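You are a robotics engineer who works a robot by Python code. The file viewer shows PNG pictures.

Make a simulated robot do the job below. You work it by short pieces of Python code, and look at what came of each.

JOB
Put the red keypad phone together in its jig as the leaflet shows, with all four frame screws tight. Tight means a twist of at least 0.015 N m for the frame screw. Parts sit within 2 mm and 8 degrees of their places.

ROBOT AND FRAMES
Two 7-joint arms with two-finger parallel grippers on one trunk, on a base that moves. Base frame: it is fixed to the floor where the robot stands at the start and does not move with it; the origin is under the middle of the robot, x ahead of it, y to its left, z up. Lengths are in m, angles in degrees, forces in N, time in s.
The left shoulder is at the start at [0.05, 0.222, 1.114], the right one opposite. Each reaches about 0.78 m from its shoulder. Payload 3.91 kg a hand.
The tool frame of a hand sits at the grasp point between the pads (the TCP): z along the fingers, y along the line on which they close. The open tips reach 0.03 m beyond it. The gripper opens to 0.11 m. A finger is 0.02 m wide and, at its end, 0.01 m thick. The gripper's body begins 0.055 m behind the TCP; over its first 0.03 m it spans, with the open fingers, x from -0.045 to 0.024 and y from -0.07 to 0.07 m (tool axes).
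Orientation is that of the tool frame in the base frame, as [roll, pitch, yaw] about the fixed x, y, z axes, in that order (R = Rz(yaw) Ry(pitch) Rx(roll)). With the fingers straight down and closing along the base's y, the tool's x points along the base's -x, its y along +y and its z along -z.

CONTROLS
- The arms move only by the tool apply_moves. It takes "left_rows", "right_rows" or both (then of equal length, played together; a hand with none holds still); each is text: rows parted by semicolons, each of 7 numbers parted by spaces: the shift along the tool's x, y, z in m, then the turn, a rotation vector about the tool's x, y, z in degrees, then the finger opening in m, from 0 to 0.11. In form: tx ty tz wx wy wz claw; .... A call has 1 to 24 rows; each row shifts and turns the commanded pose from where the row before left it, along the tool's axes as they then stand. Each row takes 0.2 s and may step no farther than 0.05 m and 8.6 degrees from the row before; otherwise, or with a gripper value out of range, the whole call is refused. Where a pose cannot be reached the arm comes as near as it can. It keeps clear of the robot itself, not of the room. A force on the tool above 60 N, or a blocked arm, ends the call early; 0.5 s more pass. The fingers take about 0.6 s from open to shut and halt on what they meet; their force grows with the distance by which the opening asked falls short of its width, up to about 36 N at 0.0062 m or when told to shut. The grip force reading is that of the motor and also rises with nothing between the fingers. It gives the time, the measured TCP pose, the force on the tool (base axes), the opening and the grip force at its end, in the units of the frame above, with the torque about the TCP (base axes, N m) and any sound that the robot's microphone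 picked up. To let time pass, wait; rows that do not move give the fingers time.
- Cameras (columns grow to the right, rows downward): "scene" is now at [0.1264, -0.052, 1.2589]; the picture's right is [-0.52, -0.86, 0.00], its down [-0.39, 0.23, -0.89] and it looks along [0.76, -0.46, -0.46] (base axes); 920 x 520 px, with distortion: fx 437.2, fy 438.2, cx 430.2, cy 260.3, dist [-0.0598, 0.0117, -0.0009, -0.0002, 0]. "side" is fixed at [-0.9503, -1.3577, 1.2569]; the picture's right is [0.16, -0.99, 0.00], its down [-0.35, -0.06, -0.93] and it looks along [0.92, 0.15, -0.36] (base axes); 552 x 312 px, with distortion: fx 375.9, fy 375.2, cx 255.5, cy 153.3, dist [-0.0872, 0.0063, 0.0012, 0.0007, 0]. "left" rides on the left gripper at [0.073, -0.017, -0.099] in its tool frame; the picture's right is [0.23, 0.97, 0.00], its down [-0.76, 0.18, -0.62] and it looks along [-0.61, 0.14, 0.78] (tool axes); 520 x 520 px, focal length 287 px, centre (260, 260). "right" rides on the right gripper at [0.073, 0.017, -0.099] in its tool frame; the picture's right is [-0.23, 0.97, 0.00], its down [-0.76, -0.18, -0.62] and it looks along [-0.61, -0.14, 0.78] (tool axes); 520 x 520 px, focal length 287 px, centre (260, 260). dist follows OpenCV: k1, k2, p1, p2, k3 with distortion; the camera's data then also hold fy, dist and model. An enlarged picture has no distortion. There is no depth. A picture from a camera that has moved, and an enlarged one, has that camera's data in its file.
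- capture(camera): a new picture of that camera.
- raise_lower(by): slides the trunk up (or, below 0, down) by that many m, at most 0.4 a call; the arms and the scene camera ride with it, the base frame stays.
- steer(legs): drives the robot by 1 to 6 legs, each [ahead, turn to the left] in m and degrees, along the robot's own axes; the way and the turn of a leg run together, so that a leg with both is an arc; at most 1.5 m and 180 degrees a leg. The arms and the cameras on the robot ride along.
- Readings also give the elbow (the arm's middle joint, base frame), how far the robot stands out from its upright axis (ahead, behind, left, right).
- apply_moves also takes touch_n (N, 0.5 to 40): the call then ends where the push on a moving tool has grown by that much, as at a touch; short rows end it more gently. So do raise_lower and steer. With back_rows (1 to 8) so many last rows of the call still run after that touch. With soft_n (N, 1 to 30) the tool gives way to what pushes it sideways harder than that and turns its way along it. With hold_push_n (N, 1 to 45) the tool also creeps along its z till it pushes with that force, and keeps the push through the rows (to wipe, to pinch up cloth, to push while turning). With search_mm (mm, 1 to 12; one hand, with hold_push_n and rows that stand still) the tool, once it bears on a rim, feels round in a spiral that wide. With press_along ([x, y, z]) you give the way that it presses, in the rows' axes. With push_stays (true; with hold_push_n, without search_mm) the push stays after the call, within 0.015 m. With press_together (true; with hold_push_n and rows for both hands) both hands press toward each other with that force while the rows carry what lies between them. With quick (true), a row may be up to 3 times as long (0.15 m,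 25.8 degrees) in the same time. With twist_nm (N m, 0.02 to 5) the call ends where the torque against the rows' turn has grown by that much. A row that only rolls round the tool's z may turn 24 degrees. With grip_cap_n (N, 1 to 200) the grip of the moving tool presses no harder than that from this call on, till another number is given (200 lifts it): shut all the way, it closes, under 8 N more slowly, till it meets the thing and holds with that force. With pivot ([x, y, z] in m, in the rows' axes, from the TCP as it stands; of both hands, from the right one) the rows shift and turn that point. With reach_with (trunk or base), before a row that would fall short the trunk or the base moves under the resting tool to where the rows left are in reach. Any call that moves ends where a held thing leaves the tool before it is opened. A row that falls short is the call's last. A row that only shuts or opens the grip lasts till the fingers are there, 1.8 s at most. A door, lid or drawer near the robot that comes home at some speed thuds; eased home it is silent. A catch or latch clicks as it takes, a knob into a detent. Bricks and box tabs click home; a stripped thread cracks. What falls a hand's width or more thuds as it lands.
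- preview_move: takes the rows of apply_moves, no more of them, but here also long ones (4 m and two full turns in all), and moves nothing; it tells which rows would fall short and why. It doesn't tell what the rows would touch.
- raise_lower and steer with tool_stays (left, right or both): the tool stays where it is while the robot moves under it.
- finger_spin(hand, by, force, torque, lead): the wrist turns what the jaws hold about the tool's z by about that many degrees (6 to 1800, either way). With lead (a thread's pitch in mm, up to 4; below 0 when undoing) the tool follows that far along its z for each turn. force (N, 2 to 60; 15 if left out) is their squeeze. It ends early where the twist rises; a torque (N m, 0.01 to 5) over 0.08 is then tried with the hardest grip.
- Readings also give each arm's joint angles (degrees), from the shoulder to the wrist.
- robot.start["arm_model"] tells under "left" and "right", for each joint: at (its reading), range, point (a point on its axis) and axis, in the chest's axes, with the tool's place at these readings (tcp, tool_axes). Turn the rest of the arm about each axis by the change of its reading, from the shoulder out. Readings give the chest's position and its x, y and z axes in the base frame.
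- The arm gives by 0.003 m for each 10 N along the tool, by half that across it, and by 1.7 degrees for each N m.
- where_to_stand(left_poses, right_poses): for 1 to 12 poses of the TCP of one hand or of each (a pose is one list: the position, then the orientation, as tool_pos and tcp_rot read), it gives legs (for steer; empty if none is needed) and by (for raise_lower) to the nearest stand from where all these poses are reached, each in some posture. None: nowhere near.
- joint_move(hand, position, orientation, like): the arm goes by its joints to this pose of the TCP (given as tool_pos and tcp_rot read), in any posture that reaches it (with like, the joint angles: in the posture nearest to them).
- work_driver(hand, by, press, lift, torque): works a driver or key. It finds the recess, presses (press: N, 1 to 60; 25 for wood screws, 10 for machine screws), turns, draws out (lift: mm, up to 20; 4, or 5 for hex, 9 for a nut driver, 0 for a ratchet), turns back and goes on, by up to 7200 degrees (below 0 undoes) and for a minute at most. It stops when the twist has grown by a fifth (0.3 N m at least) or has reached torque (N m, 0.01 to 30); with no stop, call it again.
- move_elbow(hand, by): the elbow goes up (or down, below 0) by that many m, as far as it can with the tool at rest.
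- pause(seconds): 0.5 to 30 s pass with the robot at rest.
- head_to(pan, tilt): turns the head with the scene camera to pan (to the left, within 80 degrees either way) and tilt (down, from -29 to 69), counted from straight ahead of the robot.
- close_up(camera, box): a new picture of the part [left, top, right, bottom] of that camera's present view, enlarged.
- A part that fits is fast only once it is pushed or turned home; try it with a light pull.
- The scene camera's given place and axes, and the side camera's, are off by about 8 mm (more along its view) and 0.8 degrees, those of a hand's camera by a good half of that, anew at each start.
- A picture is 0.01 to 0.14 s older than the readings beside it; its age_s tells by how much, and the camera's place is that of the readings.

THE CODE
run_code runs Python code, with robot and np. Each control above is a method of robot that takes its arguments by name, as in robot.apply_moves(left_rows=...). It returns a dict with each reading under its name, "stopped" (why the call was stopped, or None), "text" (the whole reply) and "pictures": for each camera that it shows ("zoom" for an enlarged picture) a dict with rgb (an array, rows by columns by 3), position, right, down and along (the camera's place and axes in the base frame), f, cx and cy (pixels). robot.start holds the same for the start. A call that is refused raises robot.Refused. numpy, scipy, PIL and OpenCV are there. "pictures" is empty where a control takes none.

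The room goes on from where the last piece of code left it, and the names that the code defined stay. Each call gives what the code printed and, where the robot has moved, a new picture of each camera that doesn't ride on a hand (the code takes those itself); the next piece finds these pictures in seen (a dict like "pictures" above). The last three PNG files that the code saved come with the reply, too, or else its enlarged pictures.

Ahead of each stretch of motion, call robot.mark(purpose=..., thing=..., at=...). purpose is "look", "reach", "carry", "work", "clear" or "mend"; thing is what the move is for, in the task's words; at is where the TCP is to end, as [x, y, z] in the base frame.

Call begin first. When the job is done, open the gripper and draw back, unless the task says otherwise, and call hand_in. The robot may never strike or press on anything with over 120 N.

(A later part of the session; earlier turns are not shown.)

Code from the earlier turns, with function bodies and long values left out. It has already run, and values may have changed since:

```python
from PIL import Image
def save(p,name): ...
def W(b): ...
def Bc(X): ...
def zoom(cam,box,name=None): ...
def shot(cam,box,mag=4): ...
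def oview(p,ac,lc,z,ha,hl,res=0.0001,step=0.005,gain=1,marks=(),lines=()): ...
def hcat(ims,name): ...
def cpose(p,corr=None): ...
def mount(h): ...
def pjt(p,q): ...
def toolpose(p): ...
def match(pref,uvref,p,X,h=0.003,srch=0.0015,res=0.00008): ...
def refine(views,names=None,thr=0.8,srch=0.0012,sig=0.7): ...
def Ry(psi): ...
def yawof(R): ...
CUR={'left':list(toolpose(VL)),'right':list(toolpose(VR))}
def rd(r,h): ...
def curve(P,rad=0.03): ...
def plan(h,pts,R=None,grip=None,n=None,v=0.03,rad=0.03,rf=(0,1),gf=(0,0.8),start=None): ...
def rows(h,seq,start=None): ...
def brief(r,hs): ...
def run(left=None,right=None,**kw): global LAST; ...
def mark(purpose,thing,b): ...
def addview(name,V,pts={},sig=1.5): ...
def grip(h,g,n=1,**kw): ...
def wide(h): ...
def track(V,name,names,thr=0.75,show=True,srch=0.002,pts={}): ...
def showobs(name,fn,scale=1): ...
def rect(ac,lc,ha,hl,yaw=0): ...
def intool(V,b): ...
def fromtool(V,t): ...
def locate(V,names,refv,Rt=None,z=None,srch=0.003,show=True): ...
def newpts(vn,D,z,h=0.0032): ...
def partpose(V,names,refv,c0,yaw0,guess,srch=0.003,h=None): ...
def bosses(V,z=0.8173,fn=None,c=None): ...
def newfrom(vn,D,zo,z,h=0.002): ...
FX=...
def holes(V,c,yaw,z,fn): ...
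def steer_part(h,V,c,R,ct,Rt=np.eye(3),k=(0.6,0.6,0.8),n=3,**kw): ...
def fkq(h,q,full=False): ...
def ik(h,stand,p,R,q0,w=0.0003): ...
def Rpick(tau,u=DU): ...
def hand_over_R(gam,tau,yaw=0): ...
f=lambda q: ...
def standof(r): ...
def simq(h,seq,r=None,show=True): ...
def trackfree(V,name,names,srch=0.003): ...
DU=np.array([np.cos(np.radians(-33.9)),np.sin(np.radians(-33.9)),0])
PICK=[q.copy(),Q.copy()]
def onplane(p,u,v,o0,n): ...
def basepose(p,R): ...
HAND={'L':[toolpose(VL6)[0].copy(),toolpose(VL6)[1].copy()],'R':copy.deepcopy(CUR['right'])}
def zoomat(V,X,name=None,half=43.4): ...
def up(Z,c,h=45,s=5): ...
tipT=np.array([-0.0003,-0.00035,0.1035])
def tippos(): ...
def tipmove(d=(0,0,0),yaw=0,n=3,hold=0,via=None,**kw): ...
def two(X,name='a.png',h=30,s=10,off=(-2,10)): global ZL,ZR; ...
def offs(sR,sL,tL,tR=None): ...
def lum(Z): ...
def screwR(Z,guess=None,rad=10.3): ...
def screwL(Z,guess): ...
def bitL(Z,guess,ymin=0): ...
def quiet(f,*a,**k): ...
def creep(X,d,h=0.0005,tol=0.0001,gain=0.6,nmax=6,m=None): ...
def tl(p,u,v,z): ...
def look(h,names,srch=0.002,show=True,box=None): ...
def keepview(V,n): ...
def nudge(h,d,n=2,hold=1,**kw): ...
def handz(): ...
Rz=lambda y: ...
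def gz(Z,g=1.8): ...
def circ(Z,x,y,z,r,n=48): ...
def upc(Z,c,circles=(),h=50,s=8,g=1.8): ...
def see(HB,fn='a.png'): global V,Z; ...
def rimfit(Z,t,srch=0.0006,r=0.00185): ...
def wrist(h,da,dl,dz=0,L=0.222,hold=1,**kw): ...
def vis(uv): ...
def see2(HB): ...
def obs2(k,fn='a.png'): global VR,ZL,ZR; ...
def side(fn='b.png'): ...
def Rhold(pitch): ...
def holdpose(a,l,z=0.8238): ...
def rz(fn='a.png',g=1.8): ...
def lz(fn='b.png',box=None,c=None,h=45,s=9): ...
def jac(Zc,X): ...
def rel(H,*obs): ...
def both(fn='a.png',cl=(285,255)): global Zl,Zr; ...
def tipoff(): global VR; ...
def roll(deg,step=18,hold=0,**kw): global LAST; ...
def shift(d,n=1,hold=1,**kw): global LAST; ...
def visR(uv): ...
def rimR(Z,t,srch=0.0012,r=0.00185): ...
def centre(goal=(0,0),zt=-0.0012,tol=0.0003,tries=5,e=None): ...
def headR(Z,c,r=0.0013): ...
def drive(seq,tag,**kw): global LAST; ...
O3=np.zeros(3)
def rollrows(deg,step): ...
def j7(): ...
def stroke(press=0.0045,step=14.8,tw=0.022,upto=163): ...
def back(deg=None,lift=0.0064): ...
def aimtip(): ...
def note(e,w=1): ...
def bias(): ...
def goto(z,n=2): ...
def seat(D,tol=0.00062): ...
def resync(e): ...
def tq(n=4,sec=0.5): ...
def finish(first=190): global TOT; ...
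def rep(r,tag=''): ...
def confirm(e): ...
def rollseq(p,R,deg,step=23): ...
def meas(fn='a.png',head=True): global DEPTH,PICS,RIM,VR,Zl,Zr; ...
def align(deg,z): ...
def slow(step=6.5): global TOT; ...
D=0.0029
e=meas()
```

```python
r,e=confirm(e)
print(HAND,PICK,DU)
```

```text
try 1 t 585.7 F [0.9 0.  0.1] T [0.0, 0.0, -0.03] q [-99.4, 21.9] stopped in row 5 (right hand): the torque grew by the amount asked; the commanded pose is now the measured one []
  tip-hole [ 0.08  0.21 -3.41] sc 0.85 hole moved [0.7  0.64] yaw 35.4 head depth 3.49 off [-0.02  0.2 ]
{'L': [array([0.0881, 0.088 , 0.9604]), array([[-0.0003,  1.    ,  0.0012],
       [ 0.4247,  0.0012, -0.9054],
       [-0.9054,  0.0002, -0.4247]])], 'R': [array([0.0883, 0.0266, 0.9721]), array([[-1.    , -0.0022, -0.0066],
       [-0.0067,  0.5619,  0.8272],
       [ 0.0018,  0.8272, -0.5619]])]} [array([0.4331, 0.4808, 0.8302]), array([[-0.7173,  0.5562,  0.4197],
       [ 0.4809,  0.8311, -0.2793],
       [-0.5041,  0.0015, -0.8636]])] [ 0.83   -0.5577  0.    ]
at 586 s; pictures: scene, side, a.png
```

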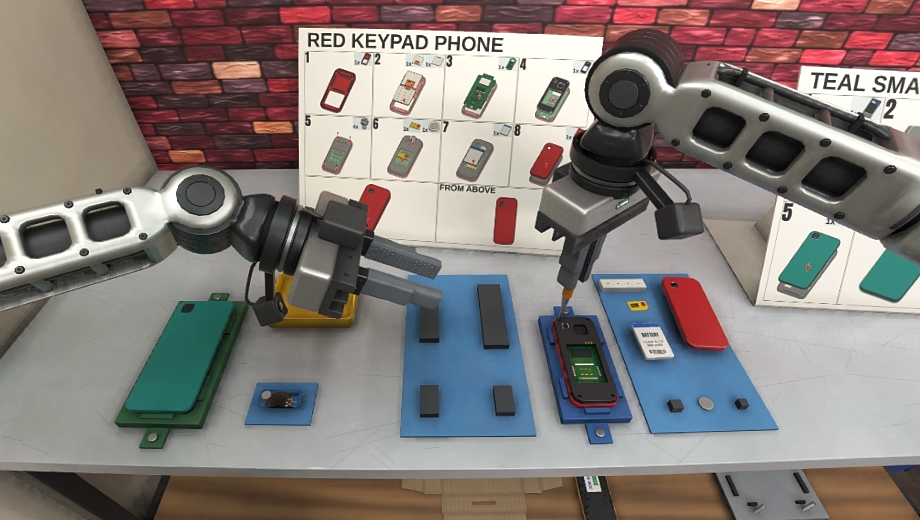

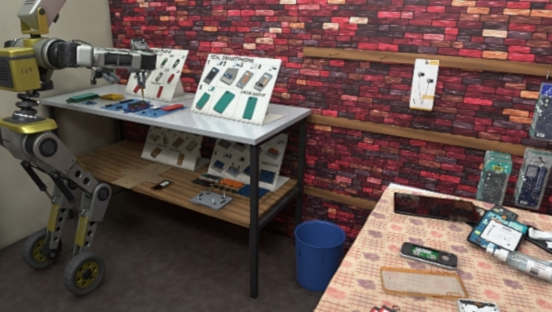

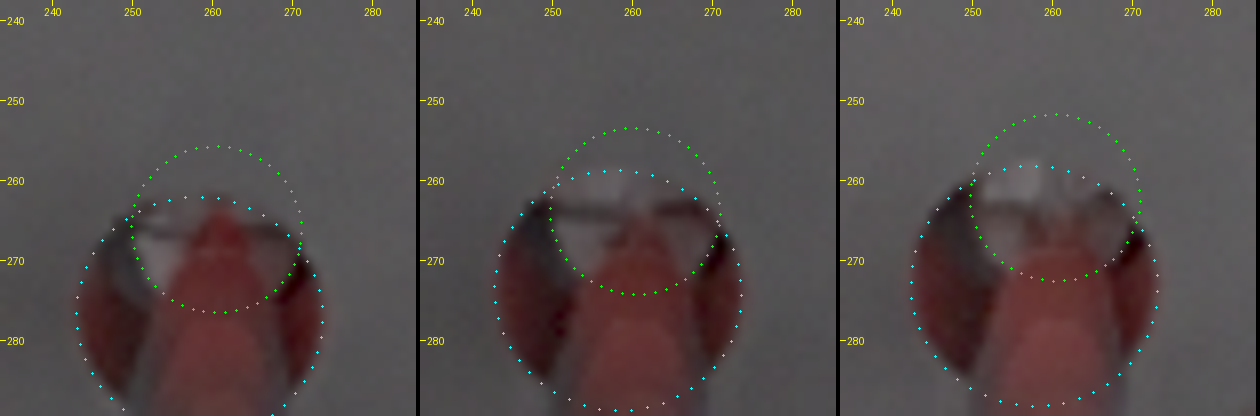

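```python
resync(e)
mark('clear','frame screw',CUR['right'][0]+[0,0,0.02])
r=shift((0,0,0.02),n=3,hold=0)
VR=look('right',FX,srch=0.003)
ims=[]
for k_,H in (('BL',(0.1468,0.0241)),('BR',(0.1466,-0.0107)),('FL',(0.0437,0.0238)),('FR',(0.0435,-0.011))):
    Zk=zoomat(VR,np.r_[H,0.823]);ims.append(oview(Zk,*H,0.823,0.003,0.003,0.00002,step=0.001,gain=2.2))
    cam=Bc(cpose(VR)[0]);print(k_,'ray',((np.array(H)-cam[:2])/(cam[2]-0.823)).round(3))
hcat(ims,'a.png')
pR,RRh_=HAND['R'];pL,RL_=HAND['L']
seqR=plan('right',[pR],R=RRh_,rf=(0,1));o=simq('right',seqR)
seqL=plan('left',[pL-RL_[:,2]*0.04],R=RL_,grip=0.03,n=len(seqR));o=simq('left',seqL)
for q_,Q_,g_ in seqR[::3]:print((q_+Q_@tipT).round(3))
```

```text
shift [ 0.  0. 20.] t 586.6 F [-0.5 -0.2  0.4] T [0.01, 0.01, 0.03] q [-101.6, 22.1] None []
R207 10 marks rms 0.7 tool [144.64  24.18 942.81] yaw 35.34 [ 0.0152 -0.0005 -0.9999] vs aim [-0.2  -1.02 -1.18]
BL ray [0.358 0.107]
BR ray [ 0.357 -0.052]
FL ray [-0.113  0.106]
FR ray [-0.114 -0.053]
0.0 [  81.   35.  -72.   94.   85. -101.   23.] elbow [-0.028 -0.206  1.073] wrist [0.145 0.017 1.135]
0.0 [ 78.  39. -68.  95.  90. -98.  26.] elbow [-0.038 -0.22   1.065] wrist [ 0.143 -0.008  1.136]
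0.0 [ 75.  43. -64.  97.  96. -93.  29.] elbow [-0.055 -0.239  1.055] wrist [ 0.138 -0.038  1.132]
0.0 [ 70.  48. -60. 100. 103. -87.  32.] elbow [-0.076 -0.258  1.043] wrist [ 0.129 -0.07   1.122]
0.0 [ 64.  53. -56. 103. 109. -79.  34.] elbow [-0.1   -0.276  1.033] wrist [ 0.116 -0.098  1.107]
0.0 [ 59.  57. -53. 105. 115. -72.  35.] elbow [-0.122 -0.289  1.026] wrist [ 0.101 -0.119  1.091]
0.0 [ 54.  60. -51. 108. 120. -67.  35.] elbow [-0.139 -0.298  1.022] wrist [ 0.089 -0.131  1.079]
0.0 [ 54.  60. -51. 108. 120. -67.  35.] elbow [-0.139 -0.298  1.022] wrist [ 0.089 -0.131  1.079]
0.0 [ 73.  46. -85. 103. 132. -38. -63.] elbow [-0.065  0.597  1.046] wrist [0.109 0.369 1.017]
0.0 [ 75.  45. -86. 104. 130. -37. -61.] elbow [-0.061  0.593  1.05 ] wrist [0.106 0.358 1.023]
0.0 [ 76.  44. -87. 104. 129. -35. -58.] elbow [-0.054  0.587  1.055] wrist [0.102 0.345 1.031]
0.0 [ 79.  42. -89. 105. 128. -33. -54.] elbow [-0.046  0.579  1.062] wrist [0.098 0.331 1.039]
0.0 [ 81.  40. -90. 106. 126. -31. -51.] elbow [-0.039  0.572  1.069] wrist [0.094 0.317 1.047]
0.0 [ 83.  39. -91. 107. 125. -29. -48.] elbow [-0.033  0.564  1.076] wrist [0.09  0.305 1.053]
0.0 [ 84.  37. -92. 107. 124. -28. -46.] elbow [-0.029  0.559  1.081] wrist [0.088 0.296 1.058]
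0.0 [ 84.  37. -92. 107. 124. -28. -46.] elbow [-0.029  0.559  1.081] wrist [0.088 0.296 1.058]
[0.141 0.03  0.842]
[0.124 0.052 0.851]
[0.106 0.078 0.87 ]
[0.094 0.1   0.895]
[0.088 0.112 0.914]
at 587 s; pictures: scene, side, a.png
```

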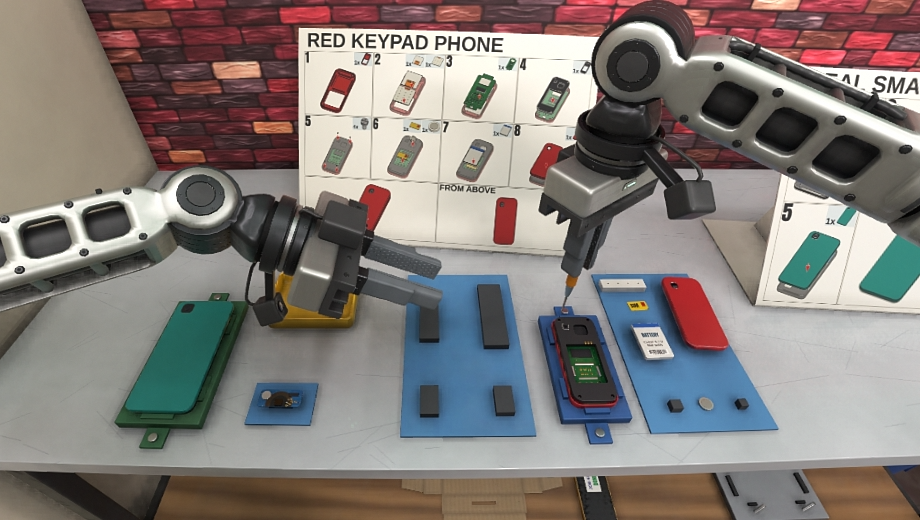

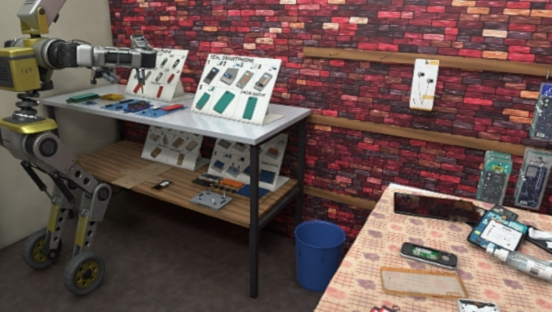

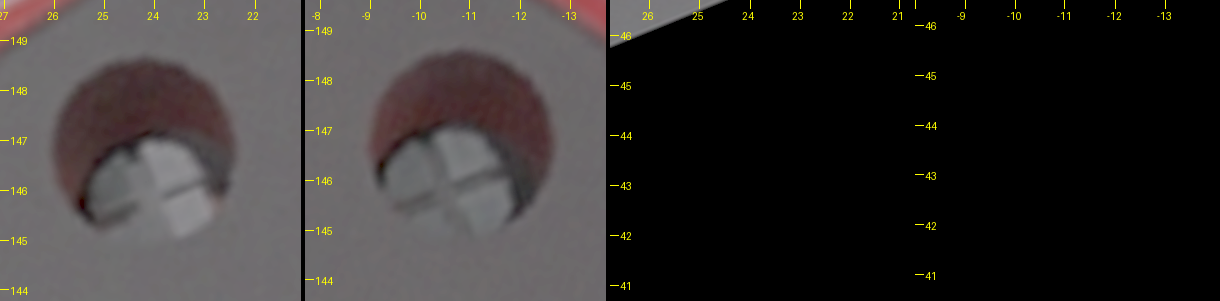

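```python
CUR['right']=list(toolpose(VR))
seqR=plan('right',[pR],R=RRh_,rf=(0,1))
seqL=plan('left',[pL-RL_[:,2]*0.03],R=RL_,grip=0.03,n=len(seqR))
mark('carry','screwdriver',pR)
r=run(left=seqL+[seqL[-1]],right=seqR+[seqR[-1]])
Lz=shot('left',[170,90,350,300],3);Lz['e']=np.zeros(6);save(Lz,'a.png')
Sx=shot('scene',[440,150,720,330],3);Image.fromarray(Sx['rgb']).save('b.png')
```

```text
left t 589.7 pos [ 87.5 115.2 976.7] yaw -89.7 z [ 0.007 -0.908 -0.418] F [0.5, 1.1, -0.3]  w 0.0303 gf 0.0
right t 589.7 pos [ 89.1  27.1 972.7] yaw 0.5 z [-0.007  0.825 -0.565] F [0.9, 0.0, 0.0]  w 0.0105 gf 35.4
stopped None ["left joints allow a turn about the tool's z of: [140.0, -240.0]", "right joints allow a turn about the tool's z of: [140.0, -210.0]"] [0.4404, -0.1891, -21.7] [0.4382, -0.1858, 1.1104]
at 590 s; pictures: scene, side, a.png, b.png
```

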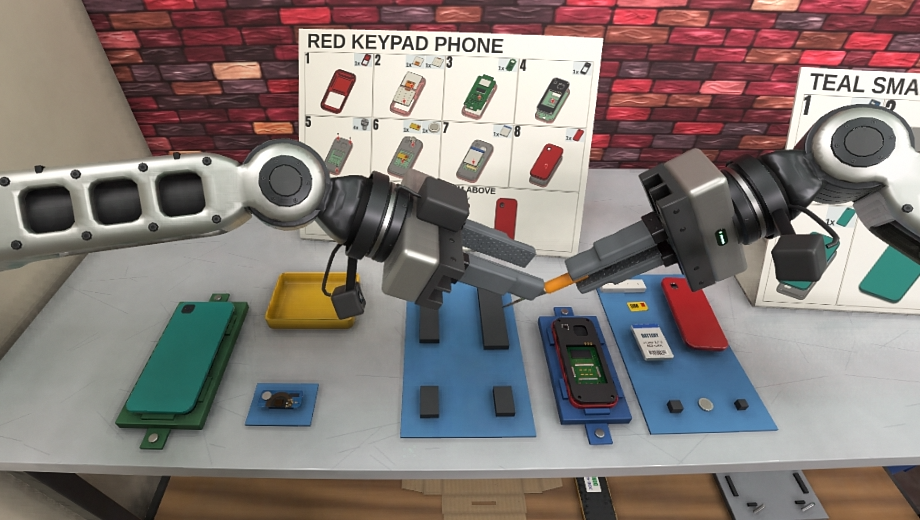

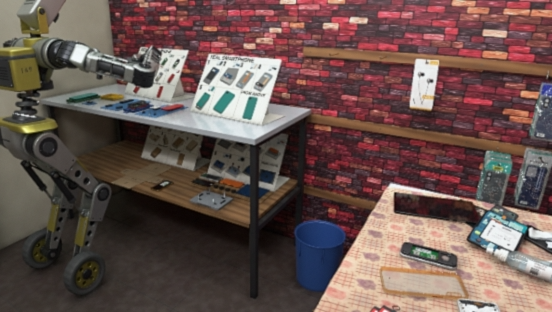

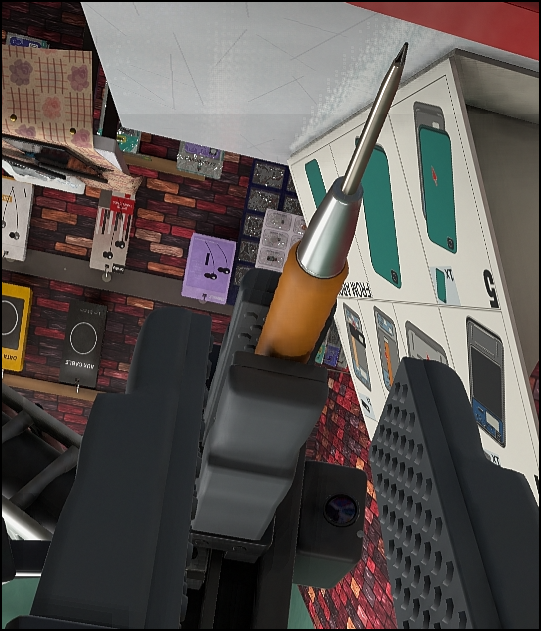

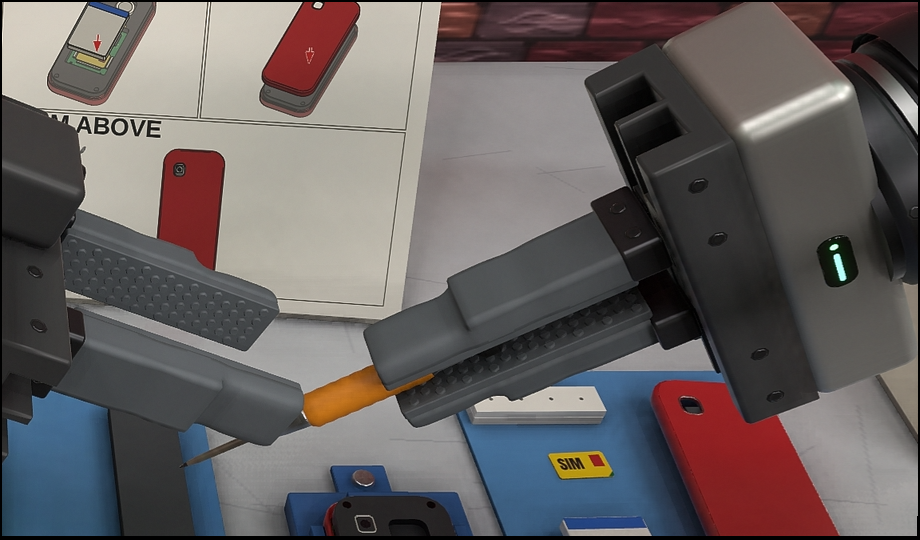

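```python
ql,Ql=rd(r,'left');qr,Qr=rd(r,'right')
u_=-Qr[:,2];tipw=qr+Qr@np.array([-0.0008,0,0.1025])
for s_ in(0,0.047,0.0575,0.071):
    X=Ql.T@(tipw+u_*s_-ql);print(s_,(X*1000).round(1),pjt(Lz,X).round(0))
# rays of the seen tip and of the grip's front face, cut with planes y=const
t_,Rm=mount('left')
def ony(u,v,y):
    d=Rm@np.array([(u-Lz['cx'])/Lz['f'],(v-Lz['cy'])/Lz['f'],1]);return t_+d*(y-t_[1])/d[1]
for y in(-0.001,0,0.001,0.002,0.003):
    a_,b_2=ony(406,43,y),ony(321,262,y);print(y,(a_*1000).round(1),(b_2*1000).round(1),np.linalg.norm(a_-b_2).round(4))
```

```text
0 [54.8  1.4 29.1] [406.  35.]
0.047 [14.4  1.6 53.3] [319. 257.]
0.0575 [ 5.4  1.7 58.6] [306. 291.]
0.071 [-6.2  1.7 65.6] [291. 328.]
-0.001 [55.9 -1.  14.2] [21.5 -1.  32.5] 0.039
0 [55.1  0.  19.8] [19.  0. 39.] 0.0409
0.001 [54.4  1.  25.4] [16.5  1.  45.5] 0.0429
0.002 [53.7  2.  31. ] [14.1  2.  52. ] 0.0448
0.003 [52.9  3.  36.6] [11.6  3.  58.5] 0.0468
at 590 s; pictures: none, as the robot has not moved
```

```python
p,R=CUR['left'];tg=p+R@np.array([0.0043,0.0015,0.0286])
mark('reach','screwdriver',tg)
seq=plan('left',[tg],grip=0.022,n=3,gf=(0,0.3))
r=run(left=seq+[seq[-1]],touch_n=4)
Lz=shot('left',[170,90,350,300],3);Lz['e']=np.zeros(6);save(Lz,'a.png')
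Sx=shot('scene',[500,240,620,320],6);Image.fromarray(Sx['rgb']).save('b.png')
ql,Ql=rd(r,'left');qr,Qr=rd(r,'right');u_=-Qr[:,2];tipw=qr+Qr@np.array([-0.0008,0,0.1025])
for s_ in(0,0.047,0.0575,0.071):
    X=Ql.T@(tipw+u_*s_-ql);print(s_,(X*1000).round(1),pjt(Lz,X).round(0))
```

```text
left t 591.5 pos [ 89.2  89.6 960.1] yaw -89.6 z [ 0.009 -0.908 -0.418] F [-0.1, -0.1, -0.8]  w 0.0224 gf 0.1
stopped None ["left joints allow a turn about the tool's z of: [140.0, -250.0]"] [0.4404, -0.1891, -21.7] [0.4381, -0.1858, 1.1104]
0 [50.5 -0.1 -1. ] [417. 129.]
0.047 [10.1  0.1 23. ] [312. 356.]
0.0575 [ 1.1  0.2 28.4] [298. 388.]
0.071 [-10.5   0.2  35.3] [281. 424.]
at 592 s; pictures: scene, side, a.png, b.png
```

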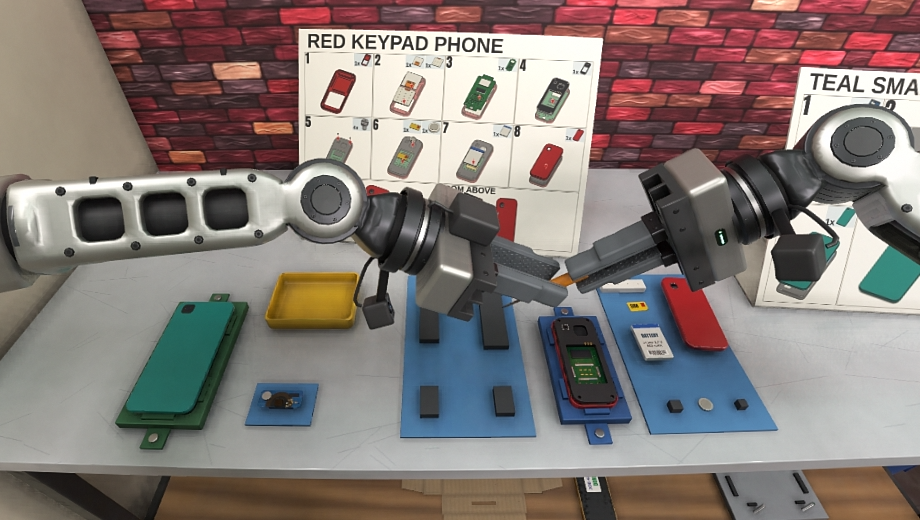

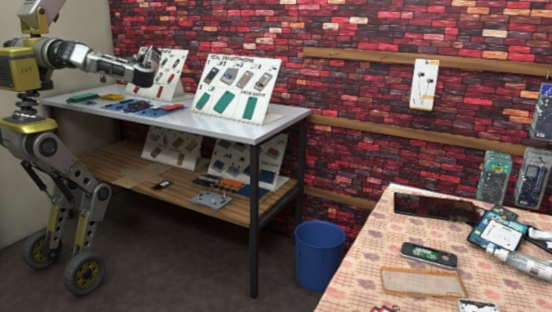

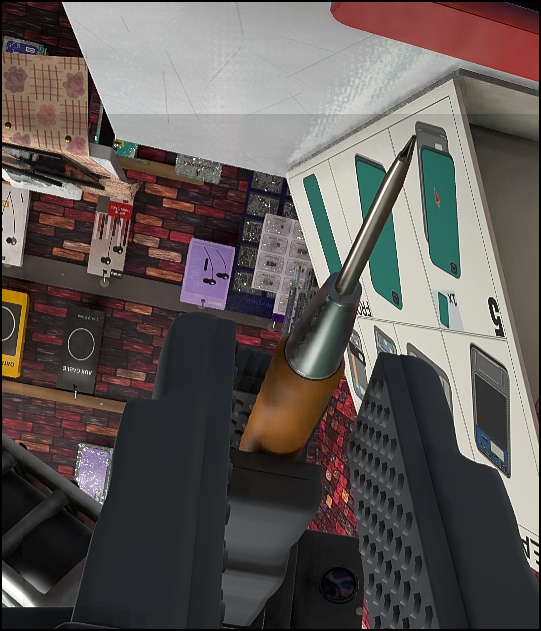

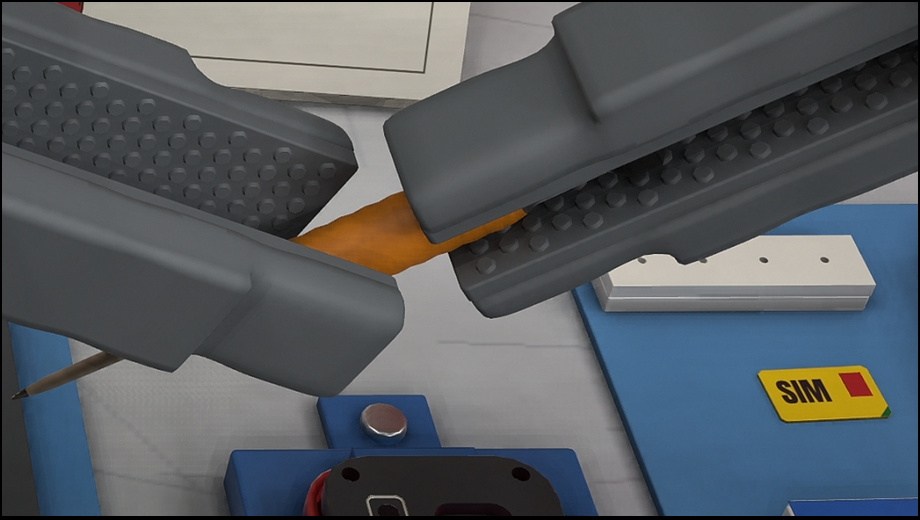

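```python
r=grip('left',0.0,n=2,grip_cap_n=25)
assert 0.008<r['left_grip_width']<0.0125 and r['left_grip_force']>15
brief(r,['right'])
mark('clear','screwdriver',CUR['right'][0]-CUR['right'][1][:,2]*0.05)
r=grip('right',0.021,n=1);brief(r,['left'])
Lz=shot('left',[170,90,350,300],3);Lz['e']=np.zeros(6);save(Lz,'a.png')
p,R=CUR['right'];SIMP=np.array([0.187,-0.096])
tg=np.r_[SIMP,0.862]
s1=plan('right',[p-R[:,2]*0.045],n=3)
s2=plan('right',[s1[-1][0]+[0.02,-0.04,0],np.r_[SIMP,0.93],tg],R=Ry(92),start=s1[-1][:2],rad=0.04,rf=(0,0.9),n=20)
o=simq('right',s1+s2)
```

```text
left t 592.5 pos [ 89.5  89.6 960.3] yaw -89.5 z [ 0.011 -0.909 -0.416] F [1.1, 0.6, 0.2] [-0.15, -0.22, 0.35] w 0.01 gf 24.3
stopped None ["left joints allow a turn about the tool's z of: [140.0, -250.0]"] [0.4404, -0.1891, -21.7] [0.4381, -0.1858, 1.1104]
right t 592.5 pos [ 89.1  27.1 972.6] yaw 0.7 z [-0.007  0.824 -0.566] F [0.1, 0.6, -0.4] [-0.27, 0.37, 0.07] w 0.0105 gf 35.7
stopped None ["left joints allow a turn about the tool's z of: [140.0, -250.0]"] [0.4404, -0.1891, -21.7] [0.4381, -0.1858, 1.1104]
right t 593.1 pos [ 89.2  27.  972.7] yaw 0.7 z [-0.007  0.824 -0.566] F [0.0, 0.7, 0.2] [-0.37, 0.25, 0.08] w 0.0215 gf 0.1
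stopped None ["right joints allow a turn about the tool's z of: [140.0, -210.0]"] [0.4404, -0.1891, -21.7] [0.4381, -0.1858, 1.1104]
left t 593.1 pos [ 89.3  89.6 960.2] yaw -89.6 z [ 0.009 -0.908 -0.418] F [1.0, -1.9, 0.5] [0.53, 0.23, 0.11] w 0.01 gf 24.4
stopped None ["right joints allow a turn about the tool's z of: [140.0, -210.0]"] [0.4404, -0.1891, -21.7] [0.4381, -0.1858, 1.1104]
0.0 [ 54.  61. -49. 107. 121. -68.  34.] elbow [-0.143 -0.302  1.028] wrist [ 0.09  -0.142  1.086]
0.0 [ 55.  64. -47. 105. 124. -72.  32.] elbow [-0.153 -0.31   1.038] wrist [ 0.09  -0.168  1.104]
0.0 [ 58.  61. -47. 101. 123. -79.  26.] elbow [-0.141 -0.304  1.039] wrist [ 0.106 -0.174  1.113]
0.0 [ 61.  58. -48.  95. 121. -88.  17.] elbow [-0.125 -0.295  1.041] wrist [ 0.127 -0.179  1.123]
0.0 [ 65.  54. -50.  88. 116. -96.   6.] elbow [-0.104 -0.282  1.044] wrist [ 0.152 -0.178  1.129]
0.0 [  69.   50.  -54.   81.  109. -102.   -8.] elbow [-0.084 -0.266  1.048] wrist [ 0.176 -0.168  1.129]
0.0 [  72.   46.  -57.   76.  101. -105.  -22.] elbow [-0.067 -0.251  1.054] wrist [ 0.195 -0.154  1.127]
0.0 [  74.   43.  -61.   73.   93. -106.  -36.] elbow [-0.056 -0.241  1.057] wrist [ 0.206 -0.139  1.119]
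0.0 [  74.   42.  -64.   74.   85. -103.  -47.] elbow [-0.054 -0.237  1.056] wrist [ 0.206 -0.122  1.104]
0.0 [ 73.  43. -67.  79.  79. -99. -55.] elbow [-0.057 -0.24   1.05 ] wrist [ 0.195 -0.105  1.085]
0.0 [ 71.  44. -69.  81.  76. -95. -58.] elbow [-0.061 -0.242  1.044] wrist [ 0.187 -0.096  1.066]
0.0 [ 70.  43. -70.  81.  75. -94. -58.] elbow [-0.062 -0.241  1.039] wrist [ 0.187 -0.096  1.052]
0.0 [ 70.  43. -70.  81.  75. -94. -58.] elbow [-0.062 -0.241  1.039] wrist [ 0.187 -0.096  1.052]
at 593 s; pictures: scene, side, a.png
```

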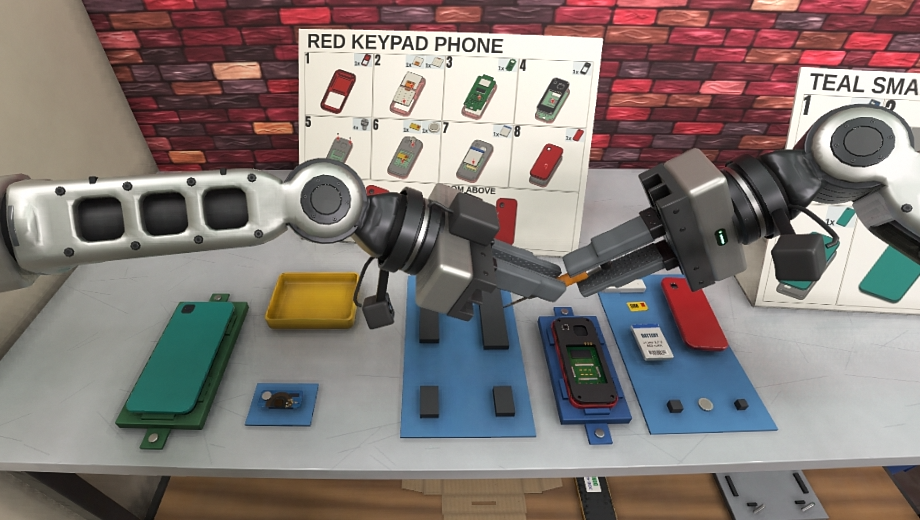

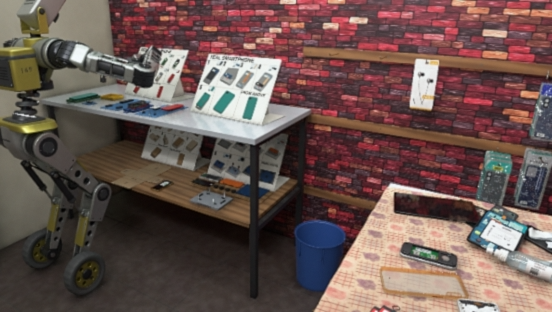

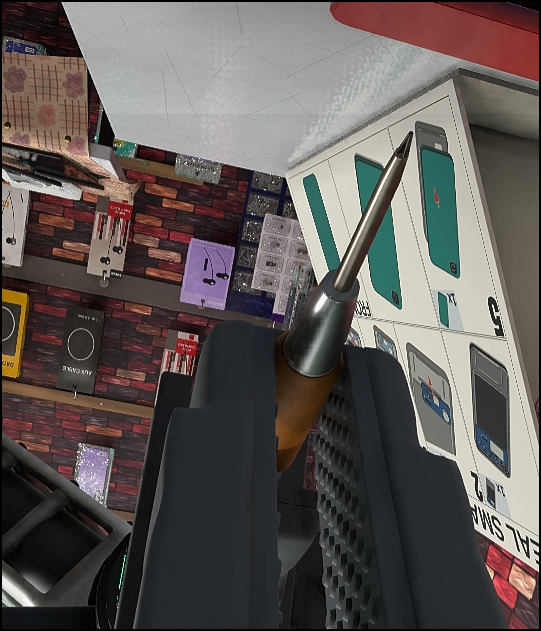

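```python
pl,Rl=CUR['left']
sl=[(pl,Rl,0.0)]*3+plan('left',[np.array([0.10,0.195,0.96])],n=8)
mark('reach','SIM card',np.r_[SIMP,0.832])
r=run(left=sl,right=s1+s2+[s2[-1]]);print(r['left_elbow'],Bc(np.array(r['left_elbow'])))
V=look('right',FX,srch=0.003)
Z=zoomat(V,np.r_[SIMP,0.8012])
oview(Z,*SIMP,0.8015,0.014,0.018,0.00004,step=0.002,gain=1.3).save('a.png')
oview(V,0.13,-0.07,0.8012,0.115,0.13,0.00025,step=0.01,gain=1.3).save('b.png')
```

```text
left t 598.1 pos [ 99.1 195.6 961.5] yaw -89.6 z [ 0.009 -0.908 -0.418] F [-0.6, -0.2, 0.2]  w 0.01 gf 24.2
right t 598.1 pos [189.5 -96.  862.1] yaw 92.1 z [-0.     0.005 -1.   ] F [-0.2, 0.0, -1.1]  w 0.0215 gf 0.1
stopped None ["left joints allow a turn about the tool's z of: [120.0, -250.0]", "right joints allow a turn about the tool's z of: [240.0, -110.0]"] [0.4404, -0.1891, -21.7] [0.4392, -0.1861, 1.1061]
[0.8373, 0.1168, 1.0597] [-0.0674  0.6008  1.0597]
R208 4 marks rms 0.4 tool [187.35 -95.79 861.4 ] yaw 92.02 [ 0.0004  0.0031 -1.    ] vs aim [ 0.35  0.21 -0.6 ]
at 598 s; pictures: scene, side, a.png, b.png
```

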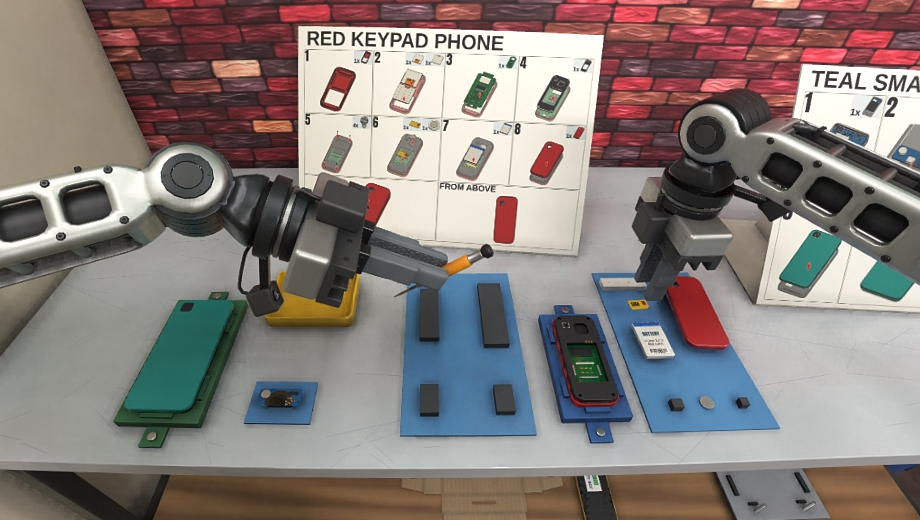

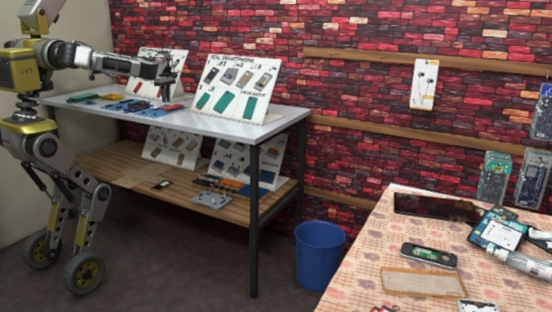

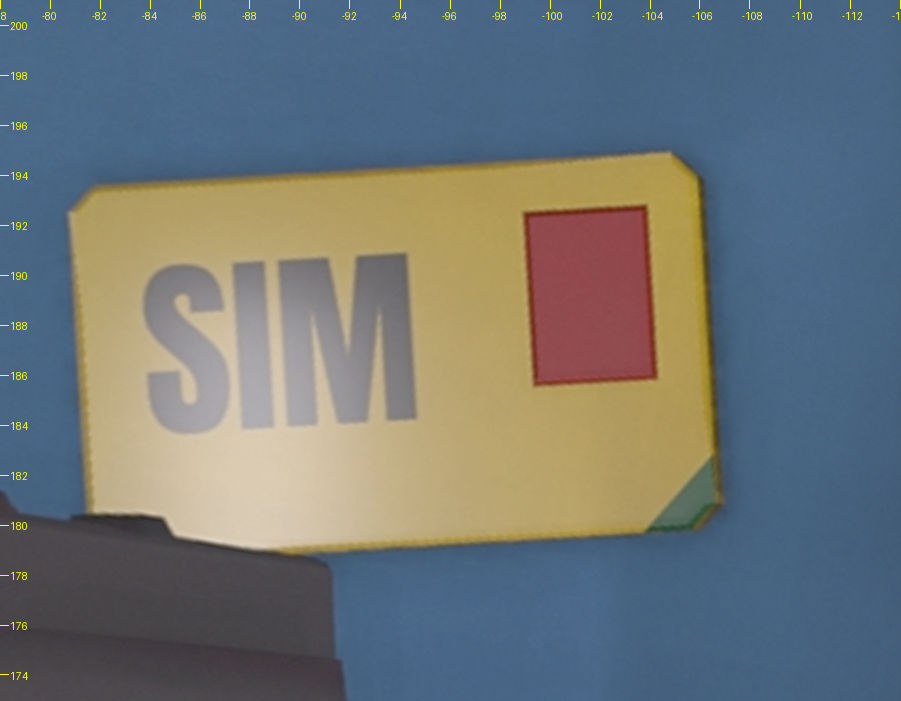

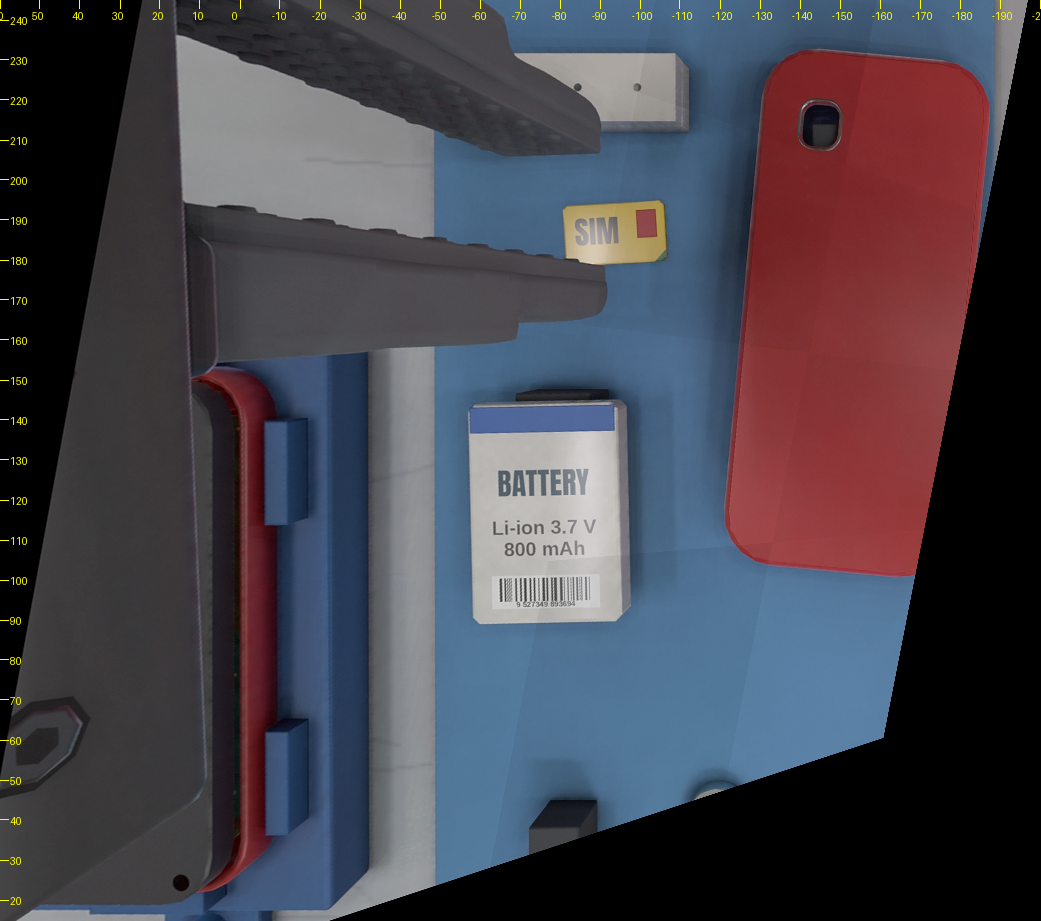

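```python
SIMP=np.array([0.1867,-0.0937]);SY=3.3
tg=np.r_[SIMP-[0.0003,0.0001],0.8345]
seq=plan('right',[np.r_[tg[:2],0.85],tg],R=Ry(90+SY),rad=0.008,n=4,rf=(0,0.6))
r=run(right=seq+[seq[-1]],touch_n=3)
V=look('right',FX,srch=0.002)
def tipz(h='right',X=(0,0,0.031),half=43.4):
    t_,R_=mount(h);Y=(np.array(X)-t_)@R_;u,v=260+286.9*Y[0]/Y[2],260+286.9*Y[1]/Y[2]
    Zq=zoom(h,[u-half,v-half,u+half,v+half]);Zq['e']=np.zeros(6);return Zq
Z=tipz();Z['e']=V['e'];save(Z,'b.png')
q,Q=toolpose(V)
oview(Z,*SIMP,0.8015,0.014,0.018,0.00004,step=0.002,gain=1.3,marks=[fromtool(V,(0,0,0.033))[:2]],lines=[rect(*SIMP,0.0075,0.0125,SY)]).save('a.png')
print(intool(V,np.r_[SIMP,0.8007])*1000)
```

```text
right t 599.6 pos [187.8 -94.7 835.1] yaw 93.3 z [-0.002  0.003 -1.   ] F [0.5, -1.1, 0.7]  w 0.0215 gf 0.0
stopped None ["right joints allow a turn about the tool's z of: [250.0, -110.0]"] [0.4404, -0.1891, -21.7] [0.4392, -0.1861, 1.1061]
R209 5 marks rms 1.5 tool [187.38 -93.69 834.28] yaw 93.17 [ 0.0013  0.0032 -1.    ] vs aim [ 0.98  0.11 -0.22]
[ 0.0786  0.7331 33.5776]
at 600 s; pictures: scene, side, b.png, a.png
```

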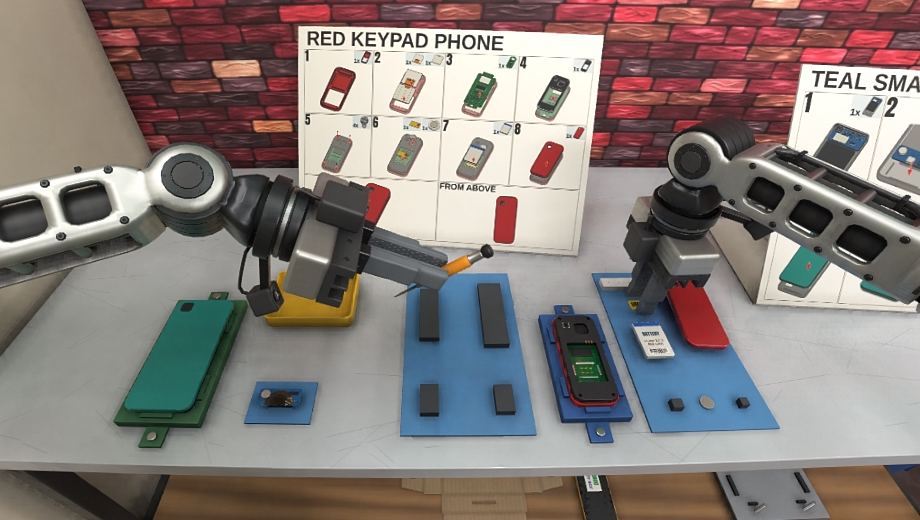

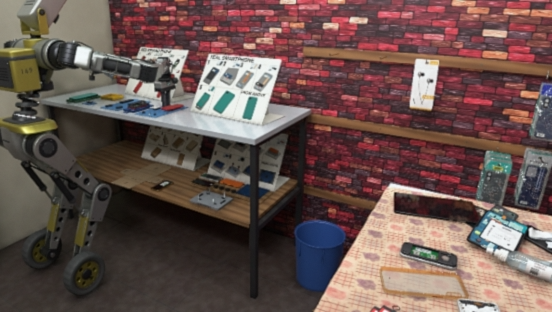

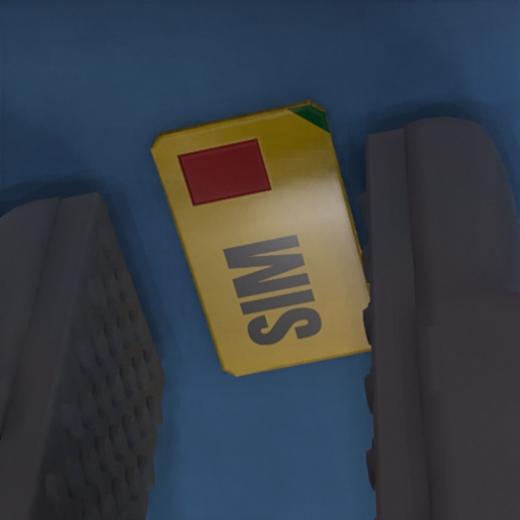

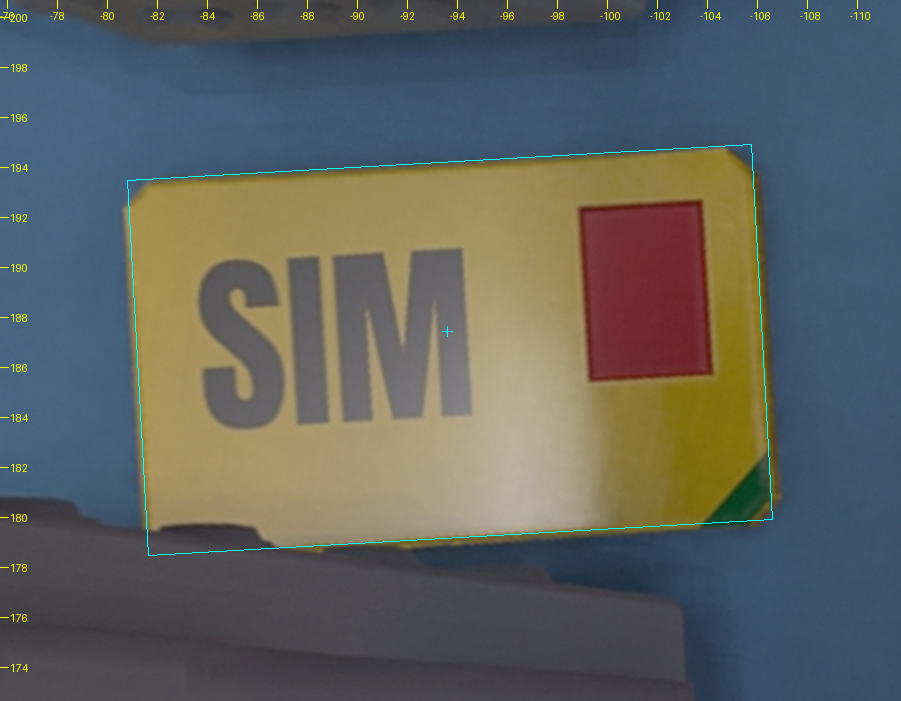

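```python
r=nudge('right',(-0.0006,0,-0.0036),n=3,hold=2)
F=r['right_mean force'][2]
if F<0.8:r=nudge('right',(0,0,-0.0009),n=1,hold=2)
V=look('right',FX,srch=0.002);Z=tipz();Z['e']=V['e']
oview(Z,*SIMP,0.8015,0.014,0.018,0.00005,step=0.002,gain=1.3,lines=[rect(*SIMP,0.0075,0.0125,SY)]).save('a.png')
```

```text
right t 600.7 pos [187.6 -93.9 832.8] yaw 93.3 z [-0.002  0.003 -1.   ] F [0.3, -0.4, 4.6] [-0.07, 0.36, 3.01] w 0.0215 gf 0.5
stopped None ["right joints allow a turn about the tool's z of: [250.0, -110.0]"] [0.4404, -0.1891, -21.7] [0.4389, -0.1858, 1.1062]
R210 5 marks rms 0.4 tool [186.53 -93.57 831.88] yaw 93.17 [-0.0016  0.0026 -1.    ] vs aim [0.73 0.23 0.98]
at 601 s; pictures: scene, side, a.png
```

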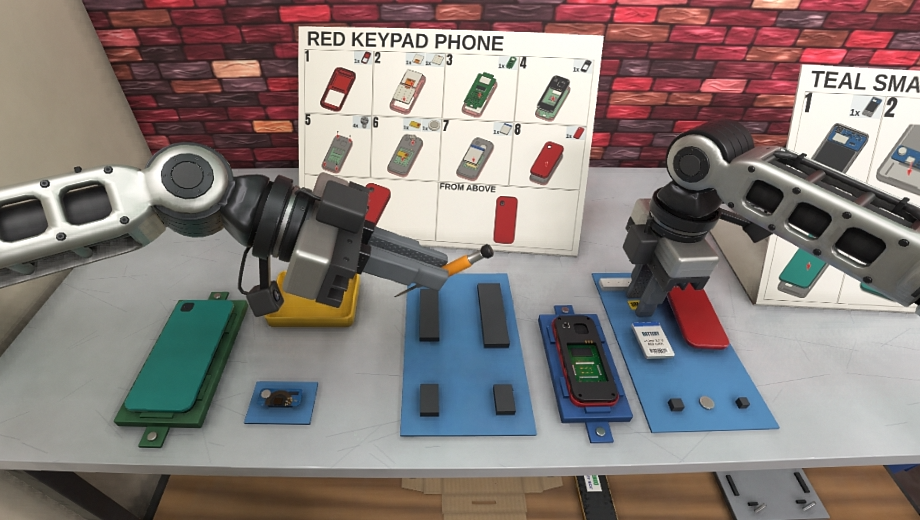

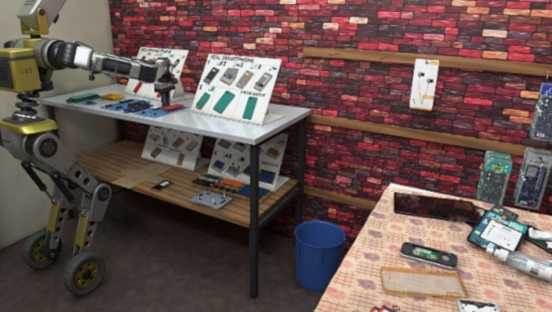

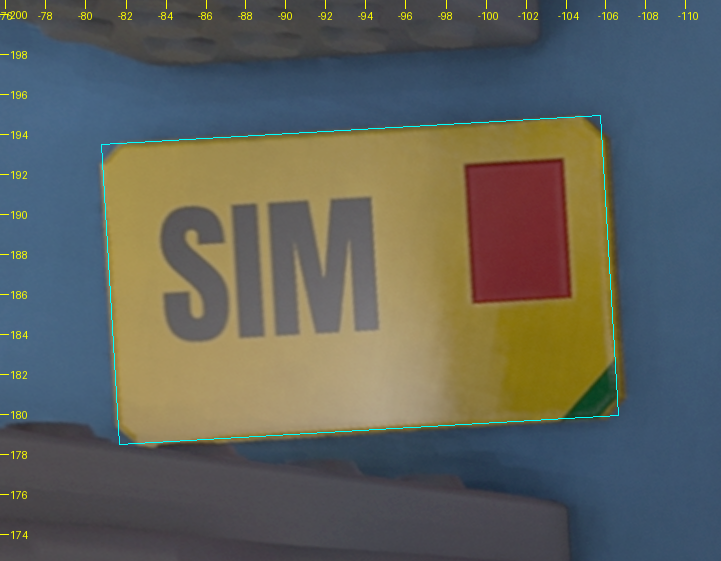

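```python
r=grip('right',0.0,n=2,grip_cap_n=8)
assert 0.012<r['right_grip_width']<0.0165
Z0=tipz()
HOLD=np.array([0.0783,0.0057])
mark('carry','SIM card',np.r_[HOLD,0.85])
r=nudge('right',(0,0,0.012),n=3,hold=0)
Z=tipz();hcat([Image.fromarray(Z0['rgb']),Image.fromarray(Z['rgb'])],'a.png')
```

```text
right t 601.9 pos [187.6 -93.8 832.8] yaw 93.3 z [ 0.  0. -1.] F [0.0, -0.5, 3.0] [-0.57, -0.26, 3.62] w 0.0147 gf 6.9
stopped None ["right joints allow a turn about the tool's z of: [250.0, -110.0]"] [0.4404, -0.1891, -21.7] [0.4391, -0.186, 1.1061]
right t 602.8 pos [188.4 -93.3 843.7] yaw 93.3 z [-0.     0.002 -1.   ] F [-0.4, 0.4, 0.4]  w 0.0147 gf 6.4
stopped None ["right joints allow a turn about the tool's z of: [240.0, -110.0]"] [0.4404, -0.1891, -21.7] [0.4392, -0.1861, 1.1061]
at 603 s; pictures: scene, side, a.png
```

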